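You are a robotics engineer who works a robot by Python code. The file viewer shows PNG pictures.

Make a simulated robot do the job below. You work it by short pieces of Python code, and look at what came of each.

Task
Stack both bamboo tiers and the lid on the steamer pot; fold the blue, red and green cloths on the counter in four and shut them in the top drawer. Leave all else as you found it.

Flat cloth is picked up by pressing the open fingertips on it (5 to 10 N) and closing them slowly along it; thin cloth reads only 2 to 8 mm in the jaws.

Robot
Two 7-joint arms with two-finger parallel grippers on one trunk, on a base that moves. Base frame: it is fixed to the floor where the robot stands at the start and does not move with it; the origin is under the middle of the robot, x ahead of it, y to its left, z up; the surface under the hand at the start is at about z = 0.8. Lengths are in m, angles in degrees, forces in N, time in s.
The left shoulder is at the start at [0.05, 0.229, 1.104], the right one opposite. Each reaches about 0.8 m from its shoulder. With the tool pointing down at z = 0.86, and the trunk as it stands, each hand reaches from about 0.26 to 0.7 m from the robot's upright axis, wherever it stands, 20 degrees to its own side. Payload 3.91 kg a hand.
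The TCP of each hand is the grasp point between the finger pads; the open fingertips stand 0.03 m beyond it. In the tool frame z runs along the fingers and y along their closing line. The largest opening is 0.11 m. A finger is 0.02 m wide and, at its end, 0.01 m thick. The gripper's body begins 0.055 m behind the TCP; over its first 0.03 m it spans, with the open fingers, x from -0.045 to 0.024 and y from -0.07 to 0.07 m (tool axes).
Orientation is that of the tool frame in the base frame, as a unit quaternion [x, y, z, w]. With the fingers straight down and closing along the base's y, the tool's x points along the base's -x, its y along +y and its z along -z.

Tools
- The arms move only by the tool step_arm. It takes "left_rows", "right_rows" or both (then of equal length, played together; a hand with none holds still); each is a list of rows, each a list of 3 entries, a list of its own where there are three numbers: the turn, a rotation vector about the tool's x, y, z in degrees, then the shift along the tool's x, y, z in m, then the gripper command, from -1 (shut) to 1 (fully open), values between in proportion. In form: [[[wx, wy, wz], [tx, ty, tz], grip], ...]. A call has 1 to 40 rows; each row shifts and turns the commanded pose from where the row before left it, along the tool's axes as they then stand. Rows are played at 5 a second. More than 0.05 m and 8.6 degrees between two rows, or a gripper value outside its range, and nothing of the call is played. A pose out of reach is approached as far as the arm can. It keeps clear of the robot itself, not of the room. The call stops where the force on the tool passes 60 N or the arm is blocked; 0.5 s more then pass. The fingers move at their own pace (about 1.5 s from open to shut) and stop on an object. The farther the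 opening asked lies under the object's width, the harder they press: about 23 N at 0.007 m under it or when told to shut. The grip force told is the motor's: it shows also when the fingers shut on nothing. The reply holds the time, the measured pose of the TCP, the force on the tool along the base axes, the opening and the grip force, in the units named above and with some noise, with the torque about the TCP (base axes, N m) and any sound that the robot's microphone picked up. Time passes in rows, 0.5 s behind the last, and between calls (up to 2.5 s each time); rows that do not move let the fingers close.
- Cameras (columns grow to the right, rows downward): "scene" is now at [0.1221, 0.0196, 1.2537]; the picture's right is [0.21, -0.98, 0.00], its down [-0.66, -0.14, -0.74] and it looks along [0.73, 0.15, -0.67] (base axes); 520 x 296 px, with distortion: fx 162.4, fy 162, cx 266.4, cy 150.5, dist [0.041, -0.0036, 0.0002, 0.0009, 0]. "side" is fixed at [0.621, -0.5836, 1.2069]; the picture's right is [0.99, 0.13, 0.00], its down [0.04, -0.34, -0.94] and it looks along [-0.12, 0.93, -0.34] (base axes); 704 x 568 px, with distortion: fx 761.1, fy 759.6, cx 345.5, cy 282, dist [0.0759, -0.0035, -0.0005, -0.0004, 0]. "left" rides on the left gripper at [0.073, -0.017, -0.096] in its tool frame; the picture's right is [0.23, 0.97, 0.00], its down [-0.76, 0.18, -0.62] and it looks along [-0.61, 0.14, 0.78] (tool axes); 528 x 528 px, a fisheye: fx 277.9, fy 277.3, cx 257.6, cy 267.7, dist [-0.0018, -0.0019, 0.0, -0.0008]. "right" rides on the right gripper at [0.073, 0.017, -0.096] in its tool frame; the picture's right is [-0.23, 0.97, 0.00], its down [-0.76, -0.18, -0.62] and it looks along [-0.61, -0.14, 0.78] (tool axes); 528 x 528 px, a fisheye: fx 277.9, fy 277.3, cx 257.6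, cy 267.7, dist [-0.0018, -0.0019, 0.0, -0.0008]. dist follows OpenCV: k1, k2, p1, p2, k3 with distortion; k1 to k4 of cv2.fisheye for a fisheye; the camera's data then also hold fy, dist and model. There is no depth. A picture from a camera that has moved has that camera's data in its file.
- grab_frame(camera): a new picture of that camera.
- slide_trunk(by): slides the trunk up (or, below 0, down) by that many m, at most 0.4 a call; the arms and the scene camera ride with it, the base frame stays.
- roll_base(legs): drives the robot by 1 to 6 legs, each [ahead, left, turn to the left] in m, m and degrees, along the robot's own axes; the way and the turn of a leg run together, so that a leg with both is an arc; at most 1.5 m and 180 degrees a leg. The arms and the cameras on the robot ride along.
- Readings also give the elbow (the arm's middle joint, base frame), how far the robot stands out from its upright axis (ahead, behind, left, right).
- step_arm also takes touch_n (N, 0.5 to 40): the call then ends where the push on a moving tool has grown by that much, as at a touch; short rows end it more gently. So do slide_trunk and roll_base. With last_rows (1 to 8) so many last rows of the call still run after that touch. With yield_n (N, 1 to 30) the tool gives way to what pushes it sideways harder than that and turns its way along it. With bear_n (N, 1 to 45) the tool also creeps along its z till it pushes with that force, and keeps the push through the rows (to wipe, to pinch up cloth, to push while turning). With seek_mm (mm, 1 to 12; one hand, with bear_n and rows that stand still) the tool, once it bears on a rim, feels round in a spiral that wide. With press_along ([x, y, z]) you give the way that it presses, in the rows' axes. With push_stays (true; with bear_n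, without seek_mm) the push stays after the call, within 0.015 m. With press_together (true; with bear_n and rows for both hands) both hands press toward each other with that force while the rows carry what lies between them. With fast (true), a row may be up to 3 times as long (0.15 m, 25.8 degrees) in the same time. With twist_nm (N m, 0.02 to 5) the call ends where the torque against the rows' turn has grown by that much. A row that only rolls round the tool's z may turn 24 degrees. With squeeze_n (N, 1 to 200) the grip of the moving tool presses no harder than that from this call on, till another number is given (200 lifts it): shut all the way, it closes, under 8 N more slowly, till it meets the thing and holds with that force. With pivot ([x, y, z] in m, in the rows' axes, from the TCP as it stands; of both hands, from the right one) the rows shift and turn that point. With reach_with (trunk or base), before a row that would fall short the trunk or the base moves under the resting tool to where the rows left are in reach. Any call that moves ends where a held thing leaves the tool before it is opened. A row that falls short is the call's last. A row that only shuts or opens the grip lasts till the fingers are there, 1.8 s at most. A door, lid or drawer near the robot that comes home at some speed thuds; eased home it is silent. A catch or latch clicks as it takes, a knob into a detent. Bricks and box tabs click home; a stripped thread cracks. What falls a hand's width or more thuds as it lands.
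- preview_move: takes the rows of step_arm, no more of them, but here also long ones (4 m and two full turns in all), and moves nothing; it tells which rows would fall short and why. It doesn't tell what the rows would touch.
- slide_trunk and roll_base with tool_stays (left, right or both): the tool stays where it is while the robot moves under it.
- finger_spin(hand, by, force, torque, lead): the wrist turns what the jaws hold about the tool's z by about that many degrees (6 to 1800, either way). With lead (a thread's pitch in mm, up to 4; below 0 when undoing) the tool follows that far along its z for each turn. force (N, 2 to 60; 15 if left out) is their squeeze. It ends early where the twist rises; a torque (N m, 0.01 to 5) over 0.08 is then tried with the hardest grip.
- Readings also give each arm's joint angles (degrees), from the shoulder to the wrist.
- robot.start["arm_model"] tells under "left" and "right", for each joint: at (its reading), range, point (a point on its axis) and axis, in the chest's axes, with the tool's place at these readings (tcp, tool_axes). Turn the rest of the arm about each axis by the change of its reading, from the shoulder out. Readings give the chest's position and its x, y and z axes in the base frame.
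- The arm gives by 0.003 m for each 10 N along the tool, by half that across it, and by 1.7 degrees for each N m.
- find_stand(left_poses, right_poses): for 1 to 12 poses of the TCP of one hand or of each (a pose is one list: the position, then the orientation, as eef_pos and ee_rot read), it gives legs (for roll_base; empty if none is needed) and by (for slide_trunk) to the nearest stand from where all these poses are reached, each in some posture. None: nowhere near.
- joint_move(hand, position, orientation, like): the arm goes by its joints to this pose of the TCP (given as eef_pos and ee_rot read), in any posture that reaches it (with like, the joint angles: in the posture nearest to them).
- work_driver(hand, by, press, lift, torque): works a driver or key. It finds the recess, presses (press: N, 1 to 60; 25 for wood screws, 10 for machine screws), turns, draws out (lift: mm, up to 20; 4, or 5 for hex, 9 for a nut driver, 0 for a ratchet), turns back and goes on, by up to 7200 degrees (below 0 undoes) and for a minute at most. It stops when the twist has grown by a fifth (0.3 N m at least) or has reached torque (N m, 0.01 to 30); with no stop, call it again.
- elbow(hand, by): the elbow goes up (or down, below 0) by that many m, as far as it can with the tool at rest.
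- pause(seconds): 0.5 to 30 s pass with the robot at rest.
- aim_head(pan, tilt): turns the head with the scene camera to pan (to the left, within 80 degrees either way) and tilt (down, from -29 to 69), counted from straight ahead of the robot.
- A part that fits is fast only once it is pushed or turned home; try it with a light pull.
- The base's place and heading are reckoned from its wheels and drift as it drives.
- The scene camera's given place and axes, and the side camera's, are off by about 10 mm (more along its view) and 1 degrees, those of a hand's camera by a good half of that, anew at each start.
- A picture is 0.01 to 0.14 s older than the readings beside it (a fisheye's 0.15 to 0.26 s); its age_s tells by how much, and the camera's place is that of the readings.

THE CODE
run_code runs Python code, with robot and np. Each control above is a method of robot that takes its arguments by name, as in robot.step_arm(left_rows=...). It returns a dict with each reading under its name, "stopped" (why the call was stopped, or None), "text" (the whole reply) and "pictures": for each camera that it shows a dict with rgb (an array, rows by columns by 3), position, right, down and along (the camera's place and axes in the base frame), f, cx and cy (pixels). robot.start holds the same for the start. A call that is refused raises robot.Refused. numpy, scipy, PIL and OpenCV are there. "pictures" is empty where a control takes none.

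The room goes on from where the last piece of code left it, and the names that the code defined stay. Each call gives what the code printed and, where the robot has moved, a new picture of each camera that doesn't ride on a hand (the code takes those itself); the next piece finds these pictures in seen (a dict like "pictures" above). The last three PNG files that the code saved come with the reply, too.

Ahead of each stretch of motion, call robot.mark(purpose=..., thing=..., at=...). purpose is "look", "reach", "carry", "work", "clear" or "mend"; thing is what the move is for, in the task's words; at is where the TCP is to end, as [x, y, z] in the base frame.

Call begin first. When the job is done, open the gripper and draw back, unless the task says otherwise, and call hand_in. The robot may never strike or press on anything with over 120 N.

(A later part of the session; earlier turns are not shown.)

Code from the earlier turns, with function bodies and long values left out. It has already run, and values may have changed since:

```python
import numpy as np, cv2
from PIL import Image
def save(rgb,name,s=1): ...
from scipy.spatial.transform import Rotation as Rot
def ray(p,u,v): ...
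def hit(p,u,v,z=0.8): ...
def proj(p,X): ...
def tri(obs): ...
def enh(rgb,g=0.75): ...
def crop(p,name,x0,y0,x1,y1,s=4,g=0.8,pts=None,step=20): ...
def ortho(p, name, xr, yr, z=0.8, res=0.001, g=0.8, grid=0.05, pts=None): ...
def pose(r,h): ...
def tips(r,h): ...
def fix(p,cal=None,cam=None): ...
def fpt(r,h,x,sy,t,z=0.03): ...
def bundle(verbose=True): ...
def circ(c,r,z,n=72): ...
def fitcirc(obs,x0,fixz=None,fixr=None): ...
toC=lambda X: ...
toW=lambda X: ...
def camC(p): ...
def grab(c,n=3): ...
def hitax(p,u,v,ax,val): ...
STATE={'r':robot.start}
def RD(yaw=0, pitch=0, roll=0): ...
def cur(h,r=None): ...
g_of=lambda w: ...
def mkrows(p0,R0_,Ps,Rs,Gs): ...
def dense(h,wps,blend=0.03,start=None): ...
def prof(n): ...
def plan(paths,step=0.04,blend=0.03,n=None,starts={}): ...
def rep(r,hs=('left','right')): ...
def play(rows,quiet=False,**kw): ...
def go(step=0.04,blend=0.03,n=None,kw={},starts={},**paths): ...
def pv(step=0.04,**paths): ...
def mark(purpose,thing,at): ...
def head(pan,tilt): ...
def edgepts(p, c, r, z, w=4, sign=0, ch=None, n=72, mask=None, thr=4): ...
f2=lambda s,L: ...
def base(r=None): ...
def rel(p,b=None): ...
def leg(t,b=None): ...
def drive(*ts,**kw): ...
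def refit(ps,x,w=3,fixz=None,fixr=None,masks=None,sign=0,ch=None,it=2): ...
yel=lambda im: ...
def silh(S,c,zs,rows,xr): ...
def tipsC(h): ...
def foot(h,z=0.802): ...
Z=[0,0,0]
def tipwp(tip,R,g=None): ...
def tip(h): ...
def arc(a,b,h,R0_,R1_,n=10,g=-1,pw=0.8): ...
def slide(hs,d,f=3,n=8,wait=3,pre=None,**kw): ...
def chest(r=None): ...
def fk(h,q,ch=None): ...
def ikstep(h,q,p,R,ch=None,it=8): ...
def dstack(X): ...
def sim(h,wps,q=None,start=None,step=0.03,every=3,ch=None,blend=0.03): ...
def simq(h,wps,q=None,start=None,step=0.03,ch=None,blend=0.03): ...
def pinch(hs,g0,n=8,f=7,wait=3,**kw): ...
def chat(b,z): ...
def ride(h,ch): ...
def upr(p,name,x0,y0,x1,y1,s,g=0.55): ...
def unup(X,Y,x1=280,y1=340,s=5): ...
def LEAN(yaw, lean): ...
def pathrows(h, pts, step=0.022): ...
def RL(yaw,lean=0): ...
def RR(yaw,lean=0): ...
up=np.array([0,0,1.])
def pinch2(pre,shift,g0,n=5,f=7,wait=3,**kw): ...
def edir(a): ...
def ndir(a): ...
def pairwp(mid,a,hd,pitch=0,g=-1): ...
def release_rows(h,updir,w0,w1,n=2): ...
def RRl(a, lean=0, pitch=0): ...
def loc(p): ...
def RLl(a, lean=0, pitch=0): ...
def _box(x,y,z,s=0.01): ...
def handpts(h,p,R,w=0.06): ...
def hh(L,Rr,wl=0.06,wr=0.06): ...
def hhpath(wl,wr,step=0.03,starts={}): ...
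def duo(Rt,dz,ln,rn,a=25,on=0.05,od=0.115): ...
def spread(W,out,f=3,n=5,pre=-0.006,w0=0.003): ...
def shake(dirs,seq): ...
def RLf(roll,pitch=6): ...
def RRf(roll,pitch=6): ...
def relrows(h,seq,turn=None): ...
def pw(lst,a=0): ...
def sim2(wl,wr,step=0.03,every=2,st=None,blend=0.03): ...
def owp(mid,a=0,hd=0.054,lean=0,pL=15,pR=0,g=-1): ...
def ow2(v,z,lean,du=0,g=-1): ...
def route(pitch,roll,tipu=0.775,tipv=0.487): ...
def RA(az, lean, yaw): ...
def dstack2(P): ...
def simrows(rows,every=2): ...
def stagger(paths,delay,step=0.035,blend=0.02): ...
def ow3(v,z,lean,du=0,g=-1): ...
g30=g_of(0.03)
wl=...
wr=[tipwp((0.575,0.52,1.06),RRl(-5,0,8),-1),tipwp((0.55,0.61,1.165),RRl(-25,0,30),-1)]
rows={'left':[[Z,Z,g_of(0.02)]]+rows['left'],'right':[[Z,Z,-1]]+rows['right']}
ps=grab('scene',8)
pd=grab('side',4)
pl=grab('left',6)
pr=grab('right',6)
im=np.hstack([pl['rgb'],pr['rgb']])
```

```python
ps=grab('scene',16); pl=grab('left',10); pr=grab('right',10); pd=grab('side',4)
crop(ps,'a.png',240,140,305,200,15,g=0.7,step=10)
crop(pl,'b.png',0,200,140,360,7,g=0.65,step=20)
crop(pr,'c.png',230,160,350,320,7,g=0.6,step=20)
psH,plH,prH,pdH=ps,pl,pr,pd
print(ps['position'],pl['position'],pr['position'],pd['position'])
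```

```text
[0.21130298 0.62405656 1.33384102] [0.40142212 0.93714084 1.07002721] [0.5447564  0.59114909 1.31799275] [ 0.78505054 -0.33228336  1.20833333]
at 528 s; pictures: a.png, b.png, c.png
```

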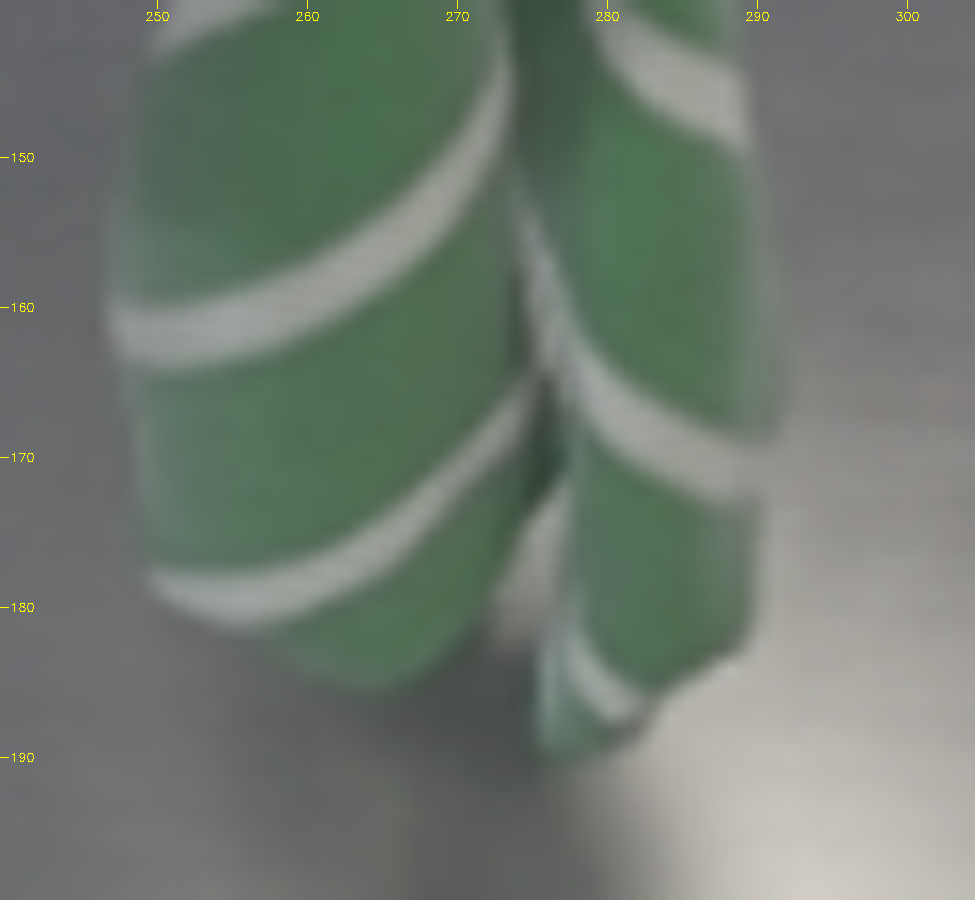

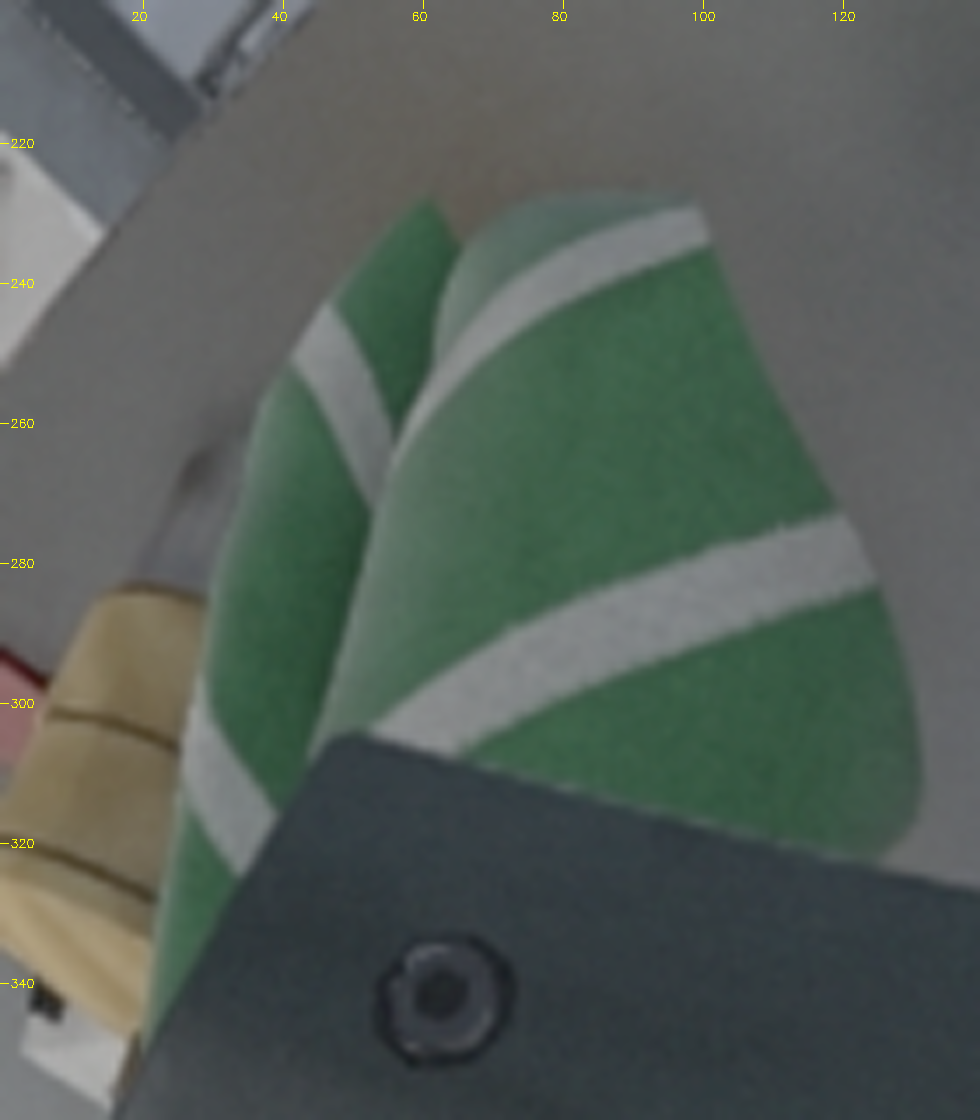

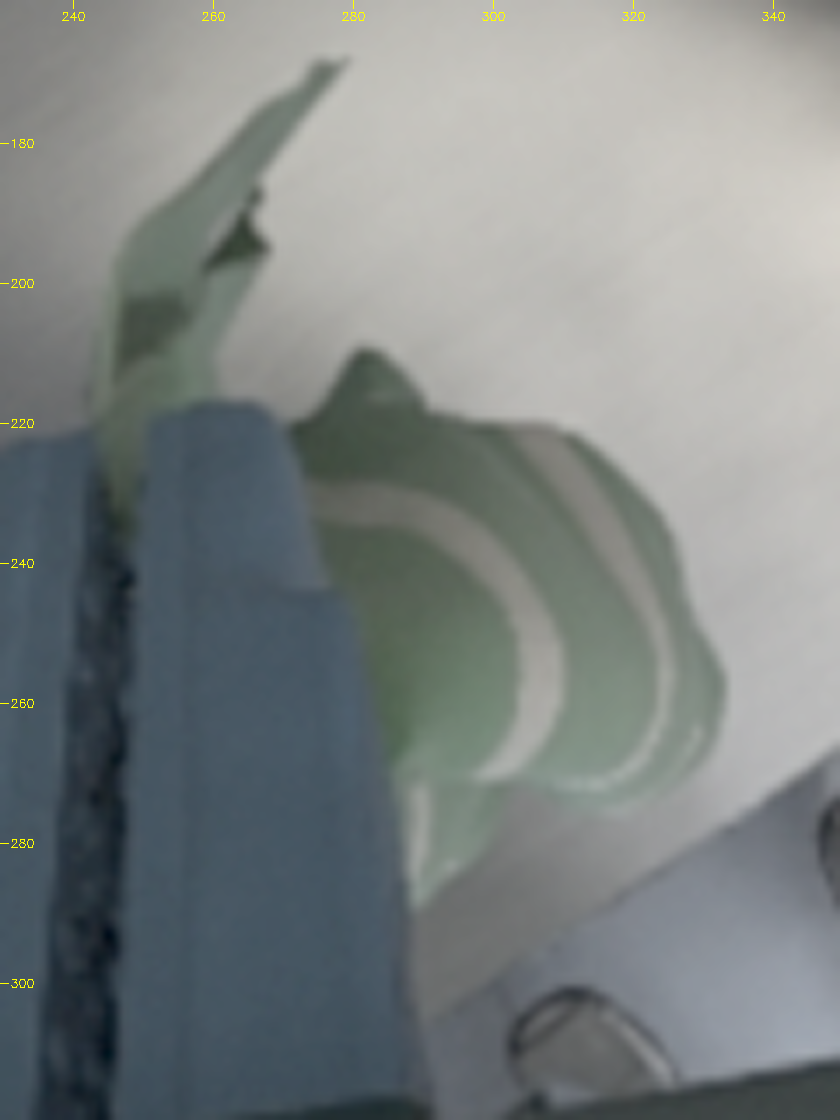

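```python
print(tri([(psH,276,190),(plH,61,228)])); print(tri([(psH,250,178),(plH,99,231)]))
wr=[tipwp((0.572,0.605,1.135),RRl(-24,0,30),-1),tipwp((0.64,0.585,1.065),RRl(-22,0,28),-1),tipwp((0.725,0.56,0.965),RRl(-20,0,26),-1)]
rows=plan({'right':wr},0.022,0.03); simrows(rows,0)
print(robot.preview_move(right_rows=rows['right'])['text'])
mark('mend','green cloth',wr[-1][0])
play(rows)
ps=grab('scene',10); pd=grab('side',4); pl=grab('left',6); pr=grab('right',6)
im=np.hstack([pl['rgb'],pr['rgb']]); Image.fromarray(im.astype(np.uint8)).resize((1584,792)).save('a.png')
ortho(pl,'b.png',(0.40,0.76),(0.46,0.82),0.805,0.0004,g=0.6)
crop(ps,'c.png',230,105,330,210,9,g=0.7,step=10)
```

```text
(array([0.45663182, 0.60446612, 0.8493404 ]), [array([ 0. , -0.1]), array([-0.1, -0.2])])
(array([0.48208995, 0.68965182, 0.87472402]), [array([-0. ,  0.2]), array([0.2, 0.6])])
min arm-arm 0.194 arm-hand 0.163 hand-hand 0.162 stack 0.139 err 0.000
every row is in reach
right p [0.7122 0.5651 0.9912] yaw 160.2 z [ 0.414 -0.153 -0.897] F [0.4 1.4 0.1] T [-0.14  0.03 -0.05] gap 0.0026 gf 23.2 elb [0.45 0.36 1.21] q [95.5, 7.9, -105.1, 64.6, -105.1, 74.1, 80.8]
t 531.3 stopped None base [0.089 0.611] 0.4 chest z 1.1876
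  >> right joints allow a turn about the tool's z of: [90.0, -250.0] | stops so far: 1
at 531 s; pictures: scene, side, a.png, b.png, c.png
```

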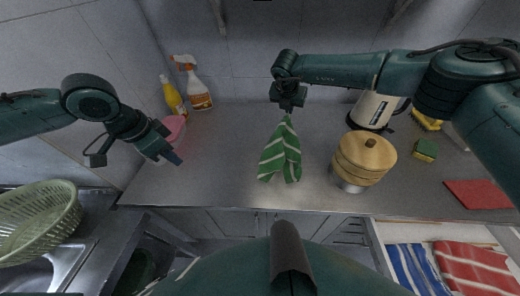

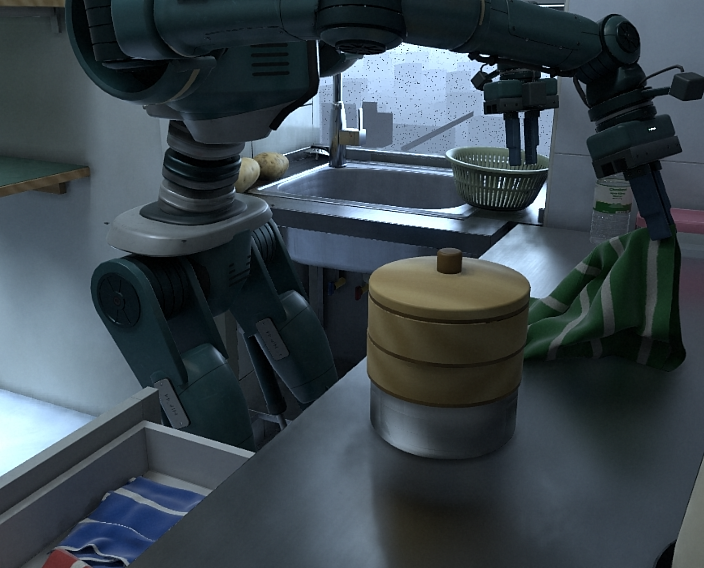

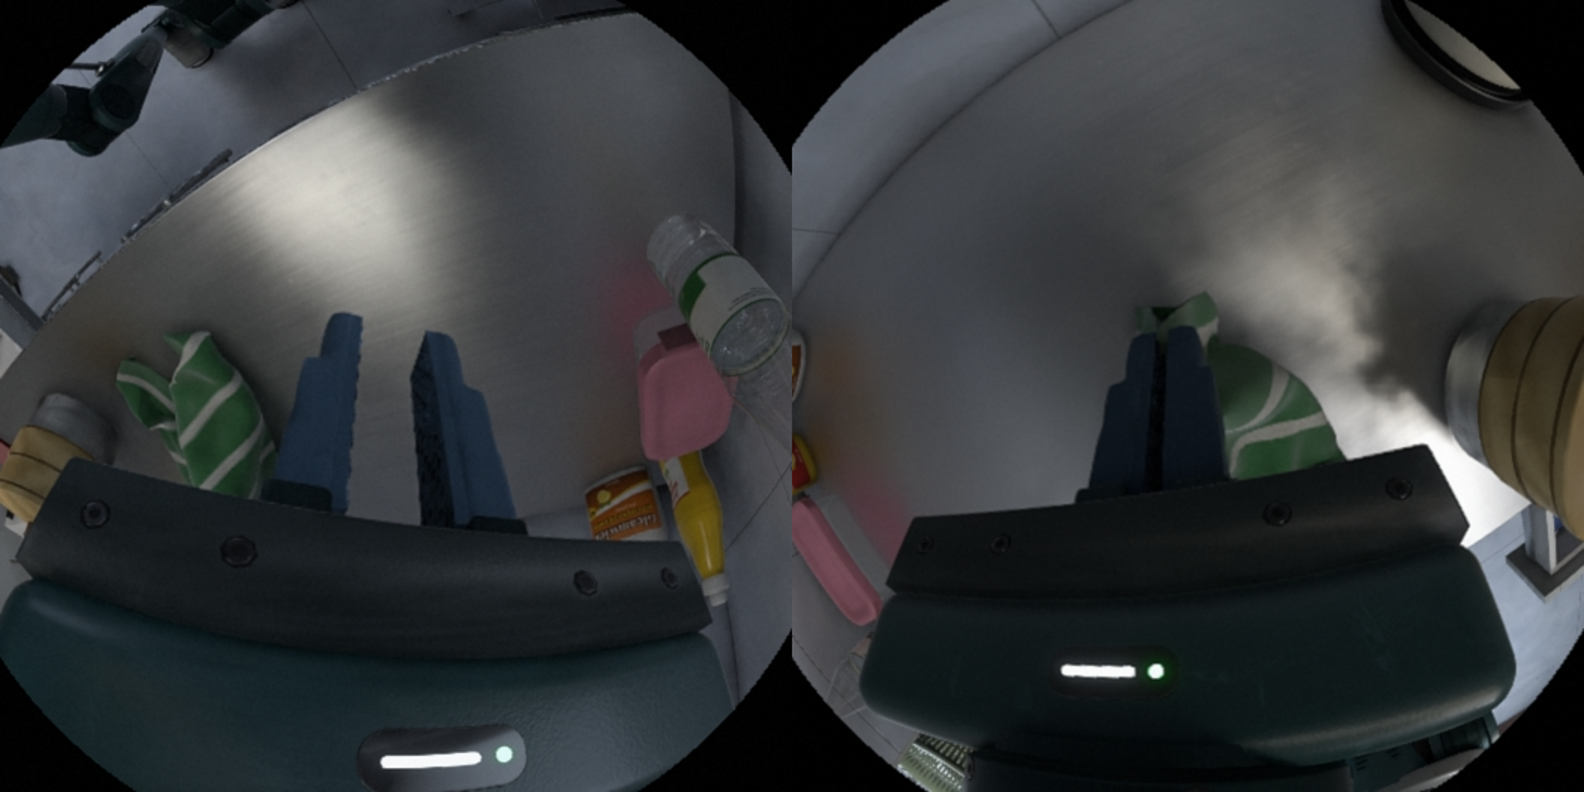

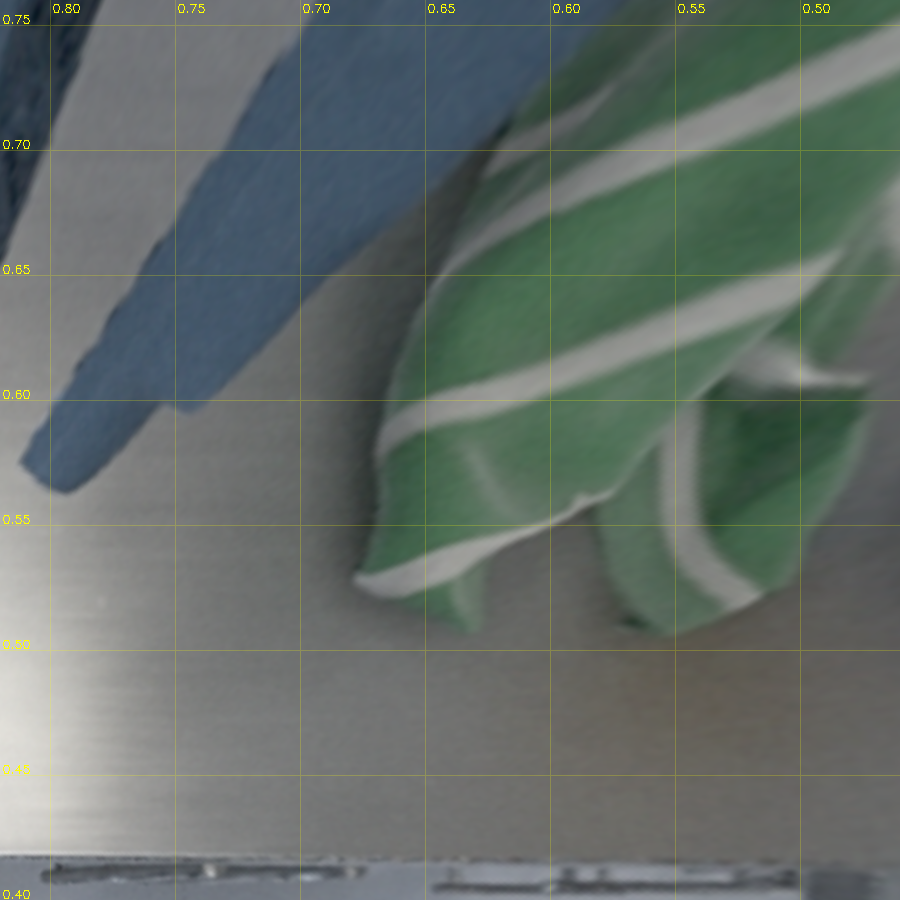

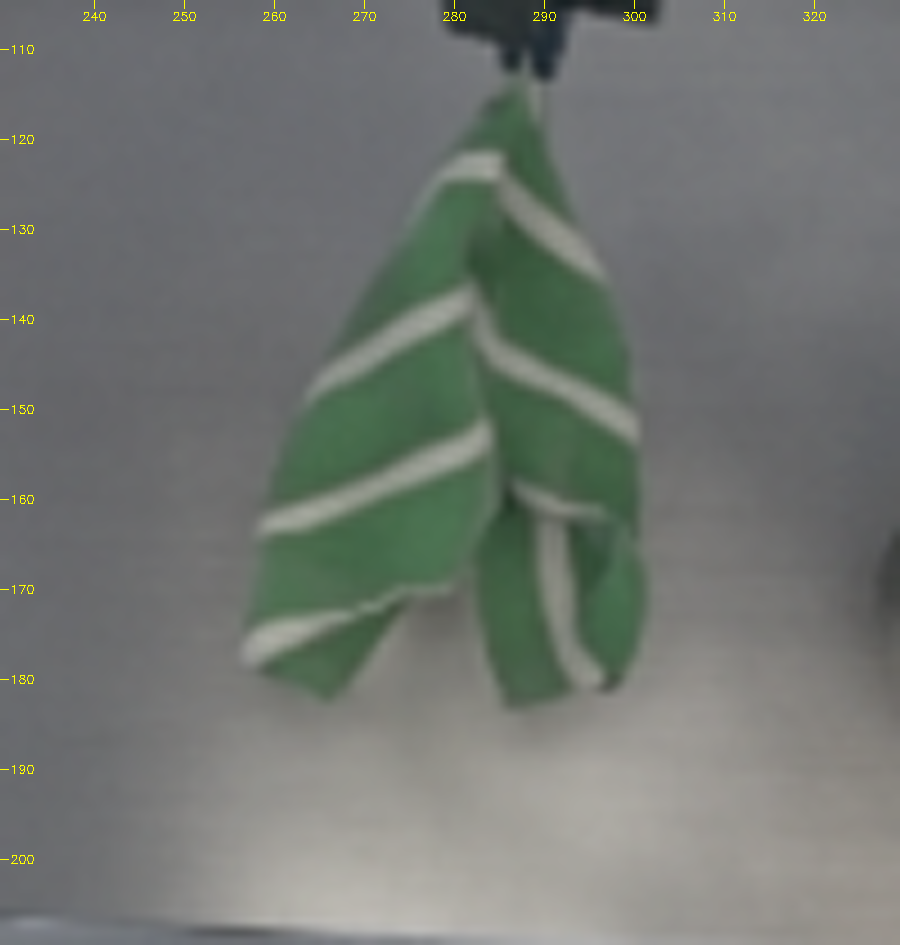

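```python
RLm=RLl(-20,0,14)
wl=[tipwp((0.495,0.76,0.915),RLl(-28,0,14),-1),tipwp((0.505,0.665,0.862),RLm,-1)]
rows=plan({'left':wl},0.03,0.03); simrows(rows,3)
mark('mend','green cloth',wl[-1][0])
play(rows)
pl=grab('left',8); ps=grab('scene',6)
crop(pl,'a.png',60,60,460,400,2.5,g=0.65,step=40)
ortho(pl,'b.png',(0.46,0.66),(0.50,0.74),0.803,0.00025,g=0.6,pts=foot('left'))
plM=pl
```

```text
1 L [0.478 0.885 0.995] [ 84  73 -85 125  86 -79  13] R [0.712 0.565 0.991] [  96    8 -105   64 -105   74   81] aa 0.254 ah 0.238 hh 0.242 stack 0.139 err 0.000
4 L [0.484 0.817 0.967] [ 81  61 -88 126  76 -77  34] R [0.712 0.565 0.991] [  96    8 -105   64 -105   74   81] aa 0.196 ah 0.188 hh 0.195 stack 0.139 err 0.000
7 L [0.491 0.741 0.932] [ 78  45 -91 122  66 -78  53] R [0.712 0.565 0.991] [  96    8 -105   64 -105   74   81] aa 0.142 ah 0.150 hh 0.158 stack 0.139 err 0.000
10 L [0.497 0.676 0.896] [ 74  31 -93 114  60 -79  65] R [0.712 0.565 0.991] [  96    8 -105   64 -105   74   81] aa 0.109 ah 0.117 hh 0.124 stack 0.139 err 0.000
11 L [0.498 0.667 0.891] [ 73  29 -93 112  59 -79  66] R [0.712 0.565 0.991] [  96    8 -105   64 -105   74   81] aa 0.106 ah 0.114 hh 0.122 stack 0.139 err 0.000
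min arm-arm 0.106 arm-hand 0.114 hand-hand 0.122 stack 0.139 err 0.000
left p [0.4983 0.6682 0.8901] yaw -20.0 z [ 0.228 -0.079 -0.97 ] F [-0.3 -0.   0.2] T [ 0.01 -0.03 -0.02] gap 0.0 gf 18.0 elb [0.41 0.98 1.1 ] q [72.4, 29.1, -92.2, 112.4, 58.8, -80.3, 65.7]
t 534.1 stopped None base [0.089 0.611] 0.4 chest z 1.1872
  >> left joints allow a turn about the tool's z of: [250.0, -150.0] | stops so far: 1
at 534 s; pictures: scene, side, a.png, b.png
```

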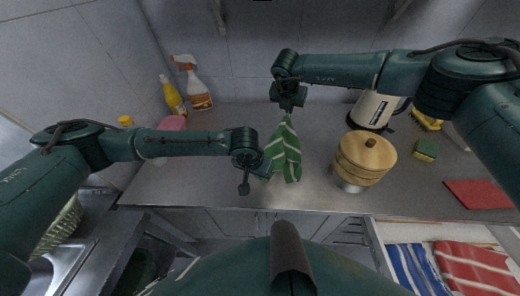

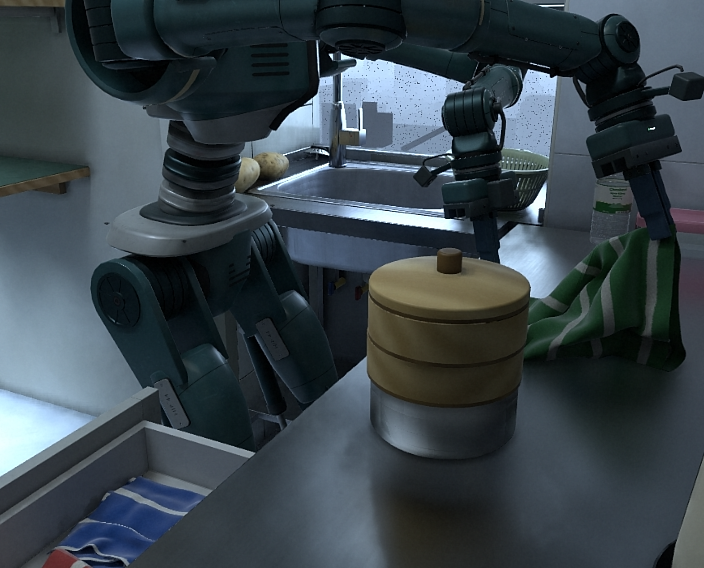

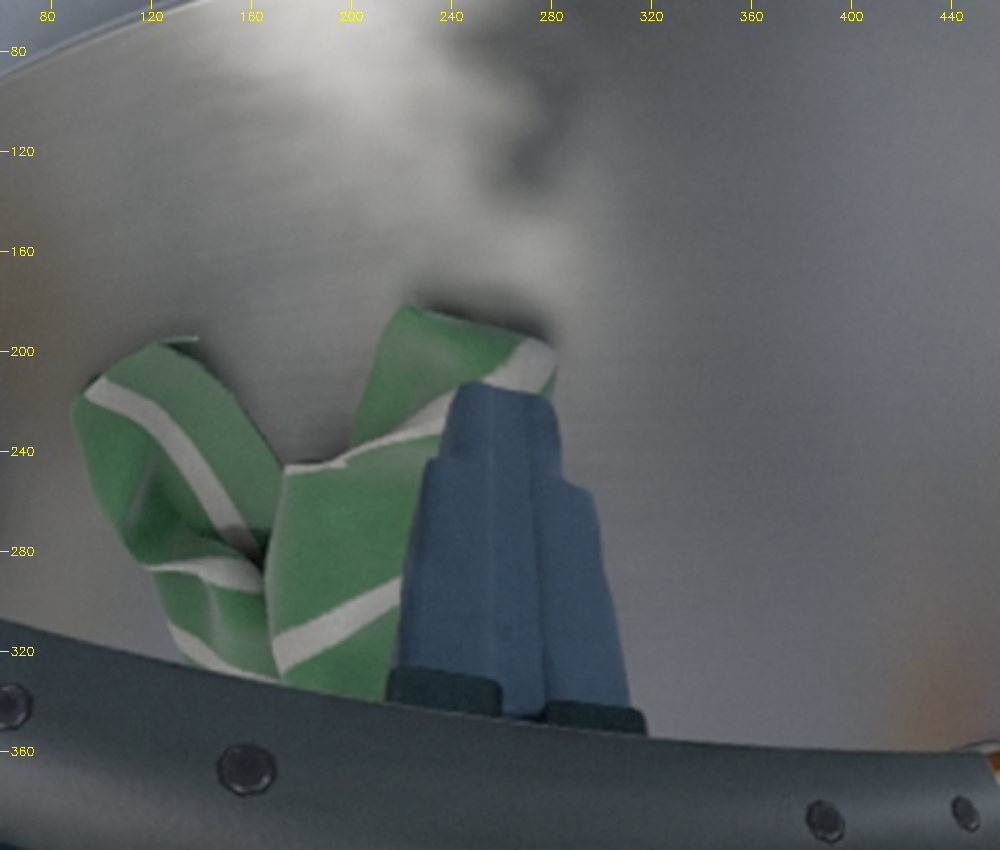

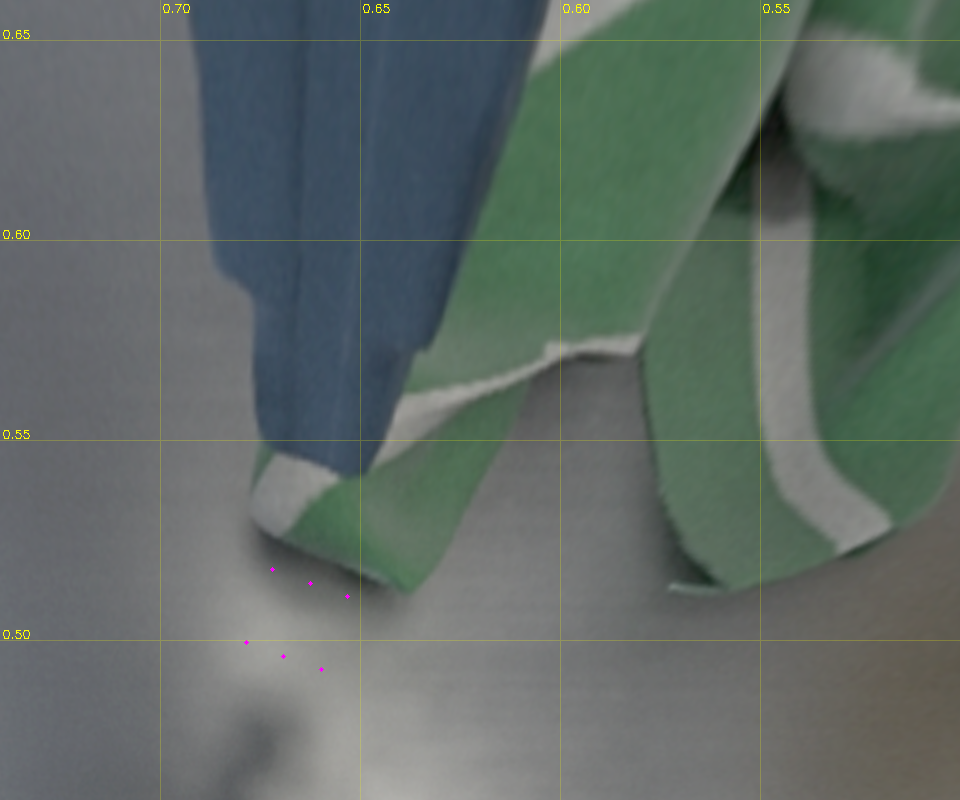

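```python
wl=[tipwp((0.528,0.651,0.835),RLm,-1),tipwp((0.538,0.643,0.812),RLm,-1)]
mark('mend','green cloth',wl[-1][0])
go(left=wl,step=0.02,blend=0.01)
R=cur('left')[1]
r=play({'left':[[Z,(R.T@(up*-0.005)).tolist(),-1]]+[[Z,Z,-1]]*3},bear_n=7,press_along=(R.T@(-up)).tolist())
t0=tip('left'); R=cur('left')[1]; Rend=Rot.from_euler('z',0,degrees=True).as_matrix()@R
wl=[tipwp(t0+[-0.025,0.14,0],R,-1),tipwp(t0+[-0.045,0.285,0],R,-1)]
wr=[tipwp((0.70,0.62,0.965),RRl(-16,0,27),-1),tipwp((0.655,0.72,0.96),RRl(-10,0,28),-1)]
rows=plan({'left':wl,'right':wr},0.018,0.03); simrows(rows,5)
print(robot.preview_move(left_rows=rows['left'],right_rows=rows['right'])['text'])
tr=tip('right'); print([round(float(np.linalg.norm(a[0]+0.03*a[1][:,2]-b[0]-0.03*b[1][:,2])),3) for a,b in zip(wl,wr)])
pl=grab('left',4); crop(pl,'a.png',60,60,460,400,2.5,g=0.65,step=40)
```

```text
left p [0.5316 0.6453 0.8412] yaw -19.9 z [ 0.229 -0.086 -0.97 ] F [-0.1 -0.3  0.8] T [ 0.03 -0.01 -0.01] gap 0.0 gf 18.3 elb [0.41 0.95 1.08] q [69.2, 22.9, -94.8, 99.0, 56.3, -73.5, 61.4]
t 535.6 stopped None base [0.089 0.611] 0.4 chest z 1.1871
  >> left joints allow a turn about the tool's z of: [250.0, -160.0] | stops so far: 1
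left p [0.5317 0.6446 0.8364] yaw -19.9 z [ 0.23  -0.084 -0.969] F [-0.4  1.3  7.1] T [ 0.06  0.01 -0.03] gap 0.0 gf 18.1 elb [0.41 0.95 1.08] q [68.6, 22.6, -94.9, 98.4, 55.7, -73.1, 61.3]
t 536.5 stopped None base [0.089 0.611] 0.4 chest z 1.1871
  >> left_mean force: [-0.25, 1.56, 9.59] | right_mean force: [0.6, 1.11, 0.04] | left joints allow a turn about the tool's z of: [250.0, -160.0] | stops so far: 1
1 L [0.531 0.65  0.836] [ 69  24 -95  99  56 -73  61] R [0.71  0.568 0.991] [  96    8 -105   65 -105   74   81] aa 0.099 ah 0.103 hh 0.111 stack 0.140 err 0.000
6 L [0.517 0.728 0.836] [ 68  38 -96 109  55 -70  58] R [0.692 0.612 0.991] [  96    3 -105   66 -106   75   84] aa 0.110 ah 0.110 hh 0.117 stack 0.171 err 0.000
11 L [0.503 0.812 0.836] [ 68  53 -97 115  56 -64  50] R [0.671 0.658 0.99 ] [  96   -2 -105   65 -106   75   86] aa 0.126 ah 0.113 hh 0.120 stack 0.185 err 0.000
16 L [0.491 0.896 0.836] [ 68  67 -98 116  60 -58  37] R [0.65  0.704 0.987] [  95   -8 -104   63 -107   76   87] aa 0.148 ah 0.125 hh 0.132 stack 0.192 err 0.000
19 L [0.487 0.93  0.836] [ 69  72 -98 115  63 -55  31] R [0.641 0.722 0.986] [  95  -11 -104   61 -107   76   87] aa 0.158 ah 0.132 hh 0.136 stack 0.194 err 0.000
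min arm-arm 0.099 arm-hand 0.103 hand-hand 0.111 stack 0.140 err 0.000
every row is in reach
[0.293, 0.304]
at 537 s; pictures: scene, side, a.png
```

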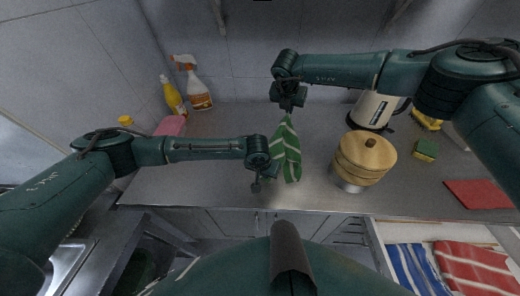

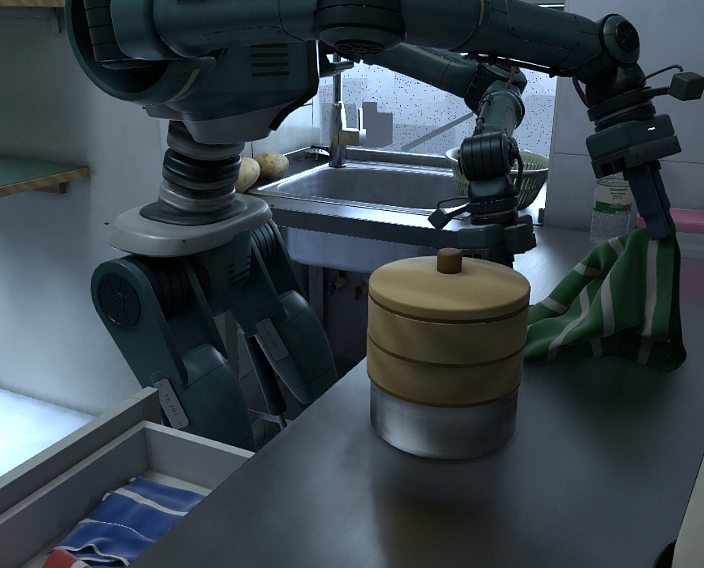

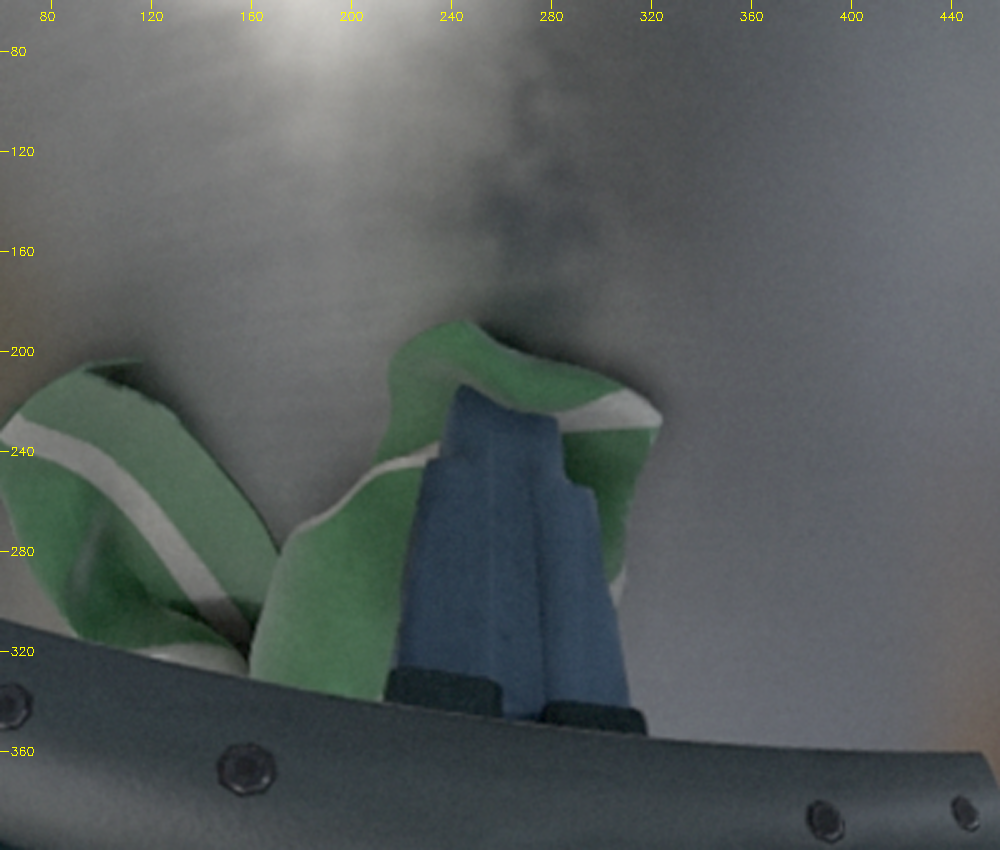

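```python
rep(STATE['r']); t0=tip('left'); R=cur('left')[1]; print(t0,tip('right'))
wl=[tipwp(t0+[-0.025,0.135,0],R,-1),tipwp(t0+[-0.048,0.275,0],R,-1)]
wr=[tipwp((0.69,0.64,0.955),RRl(-12,0,27),-1),tipwp((0.64,0.735,0.94),RRl(-3,0,28),-1)]
rows=plan({'left':wl,'right':wr},0.018,0.03); simrows(rows,5)
print(robot.preview_move(left_rows=rows['left'],right_rows=rows['right'])['text'])
print([round(float(np.linalg.norm(a[0]+0.03*a[1][:,2]-b[0]-0.03*b[1][:,2])),3) for a,b in zip(wl,wr)])
pl=grab('left',8); crop(pl,'a.png',190,160,340,310,6,g=0.6,step=20)
```

```text
left p [0.5317 0.6446 0.8364] yaw -19.9 z [ 0.23  -0.084 -0.969] F [-0.4  1.3  7.1] T [ 0.06  0.01 -0.03] gap 0.0 gf 18.1 elb [0.41 0.95 1.08] q [68.6, 22.6, -94.9, 98.4, 55.7, -73.1, 61.3]
right p [0.7114 0.5649 0.9912] yaw 160.2 z [ 0.414 -0.153 -0.897] F [0.1 1.2 0. ] T [-0.12 -0.   -0.04] gap 0.0026 gf 22.7 elb [0.45 0.36 1.21] q [95.6, 8.0, -105.1, 64.7, -105.0, 74.1, 80.8]
t 536.5 stopped None base [0.089 0.611] 0.4 chest z 1.1871
  >> left_mean force: [-0.25, 1.56, 9.59] | right_mean force: [0.6, 1.11, 0.04] | left joints allow a turn about the tool's z of: [250.0, -160.0] | stops so far: 1
[0.53858747 0.64202229 0.80731748] [0.72382389 0.5603067  0.96428025]
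1 L [0.531 0.65  0.836] [ 69  24 -95  99  56 -73  61] R [0.71  0.569 0.991] [  96    8 -105   65 -105   74   81] aa 0.098 ah 0.103 hh 0.111 stack 0.140 err 0.000
6 L [0.516 0.73  0.836] [ 68  38 -96 109  55 -70  58] R [0.687 0.62  0.985] [  95    3 -105   67 -106   74   83] aa 0.102 ah 0.100 hh 0.107 stack 0.172 err 0.000
11 L [0.501 0.816 0.836] [ 68  54 -97 115  56 -64  49] R [0.66  0.673 0.977] [  94   -3 -105   67 -108   73   84] aa 0.112 ah 0.094 hh 0.101 stack 0.181 err 0.000
16 L [0.487 0.902 0.836] [ 68  69 -98 116  60 -57  36] R [0.632 0.725 0.968] [  93   -9 -105   66 -109   73   85] aa 0.128 ah 0.102 hh 0.105 stack 0.184 err 0.000
18 L [0.484 0.92  0.836] [ 68  71 -98 116  62 -56  33] R [0.626 0.736 0.966] [  93  -11 -105   65 -109   73   85] aa 0.133 ah 0.105 hh 0.103 stack 0.185 err 0.000
min arm-arm 0.098 arm-hand 0.094 hand-hand 0.101 stack 0.140 err 0.000
every row is in reach
[0.268, 0.27]
at 537 s; pictures: scene, side, a.png
```

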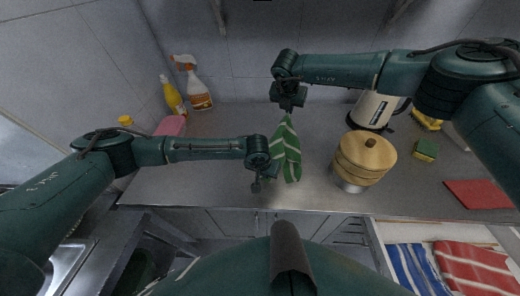

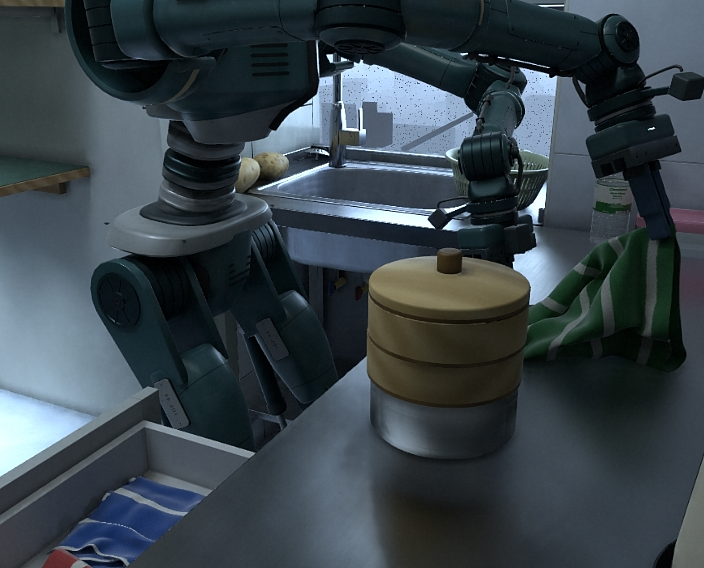

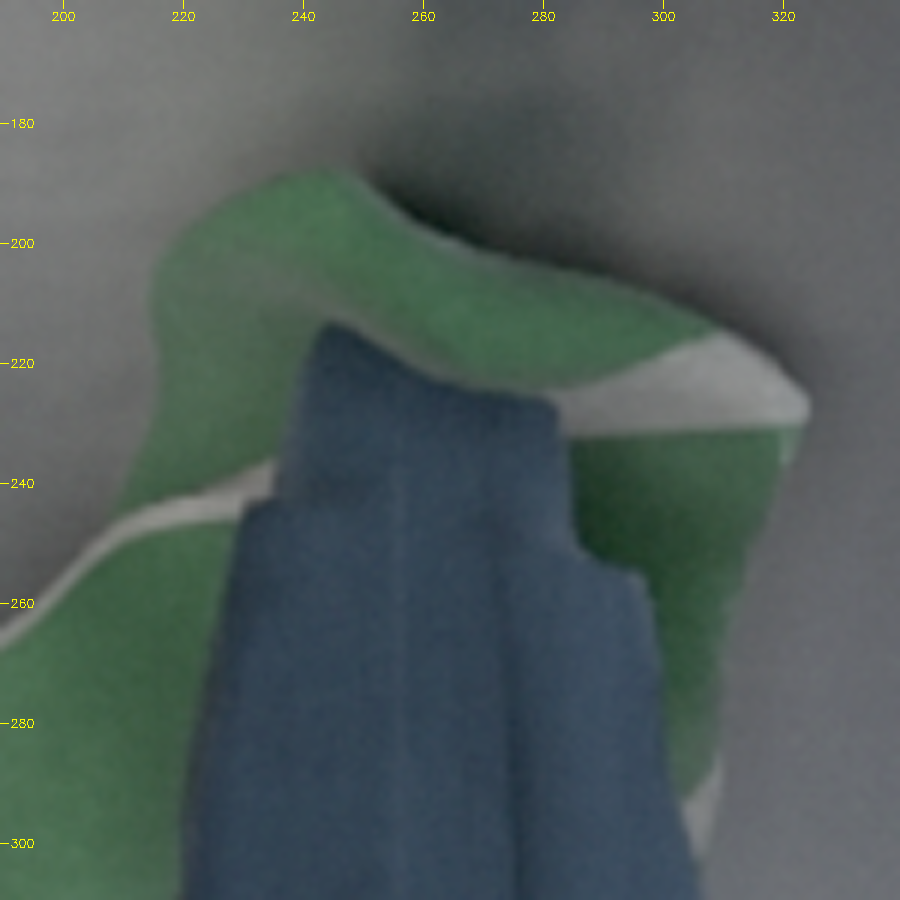

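```python
mark('mend','green cloth',wl[-1][0])
play(rows)
ps=grab('scene',10); pd=grab('side',4); pl=grab('left',6); pr=grab('right',6)
im=np.hstack([pl['rgb'],pr['rgb']]); Image.fromarray(im.astype(np.uint8)).resize((1584,792)).save('a.png')
ortho(ps,'b.png',(0.40,0.76),(0.48,1.0),0.803,0.0005,g=0.7)
crop(pd,'c.png',480,180,704,400,4,g=0.6)
```

```text
left p [0.484  0.9184 0.8358] yaw -20.1 z [ 0.234 -0.089 -0.968] F [ 0.1 -1.6  6.9] T [-0.04 -0.01 -0.02] gap 0.0 gf 18.0 elb [0.25 1.13 1.14] q [66.0, 71.3, -95.8, 116.0, 61.3, -55.7, 32.8]
right p [0.6259 0.7349 0.9679] yaw 177.1 z [ 0.463 -0.018 -0.886] F [0.4 1.3 0.2] T [-0.12  0.05 -0.1 ] gap 0.0026 gf 22.9 elb [0.44 0.46 1.2 ] q [93.5, -10.5, -105.4, 65.3, -108.2, 72.3, 84.9]
t 540.4 stopped None base [0.089 0.611] 0.4 chest z 1.1875
  >> left joints allow a turn about the tool's z of: [210.0, -140.0] | right joints allow a turn about the tool's z of: [90.0, -250.0] | stops so far: 1
at 541 s; pictures: scene, side, a.png, b.png, c.png
```

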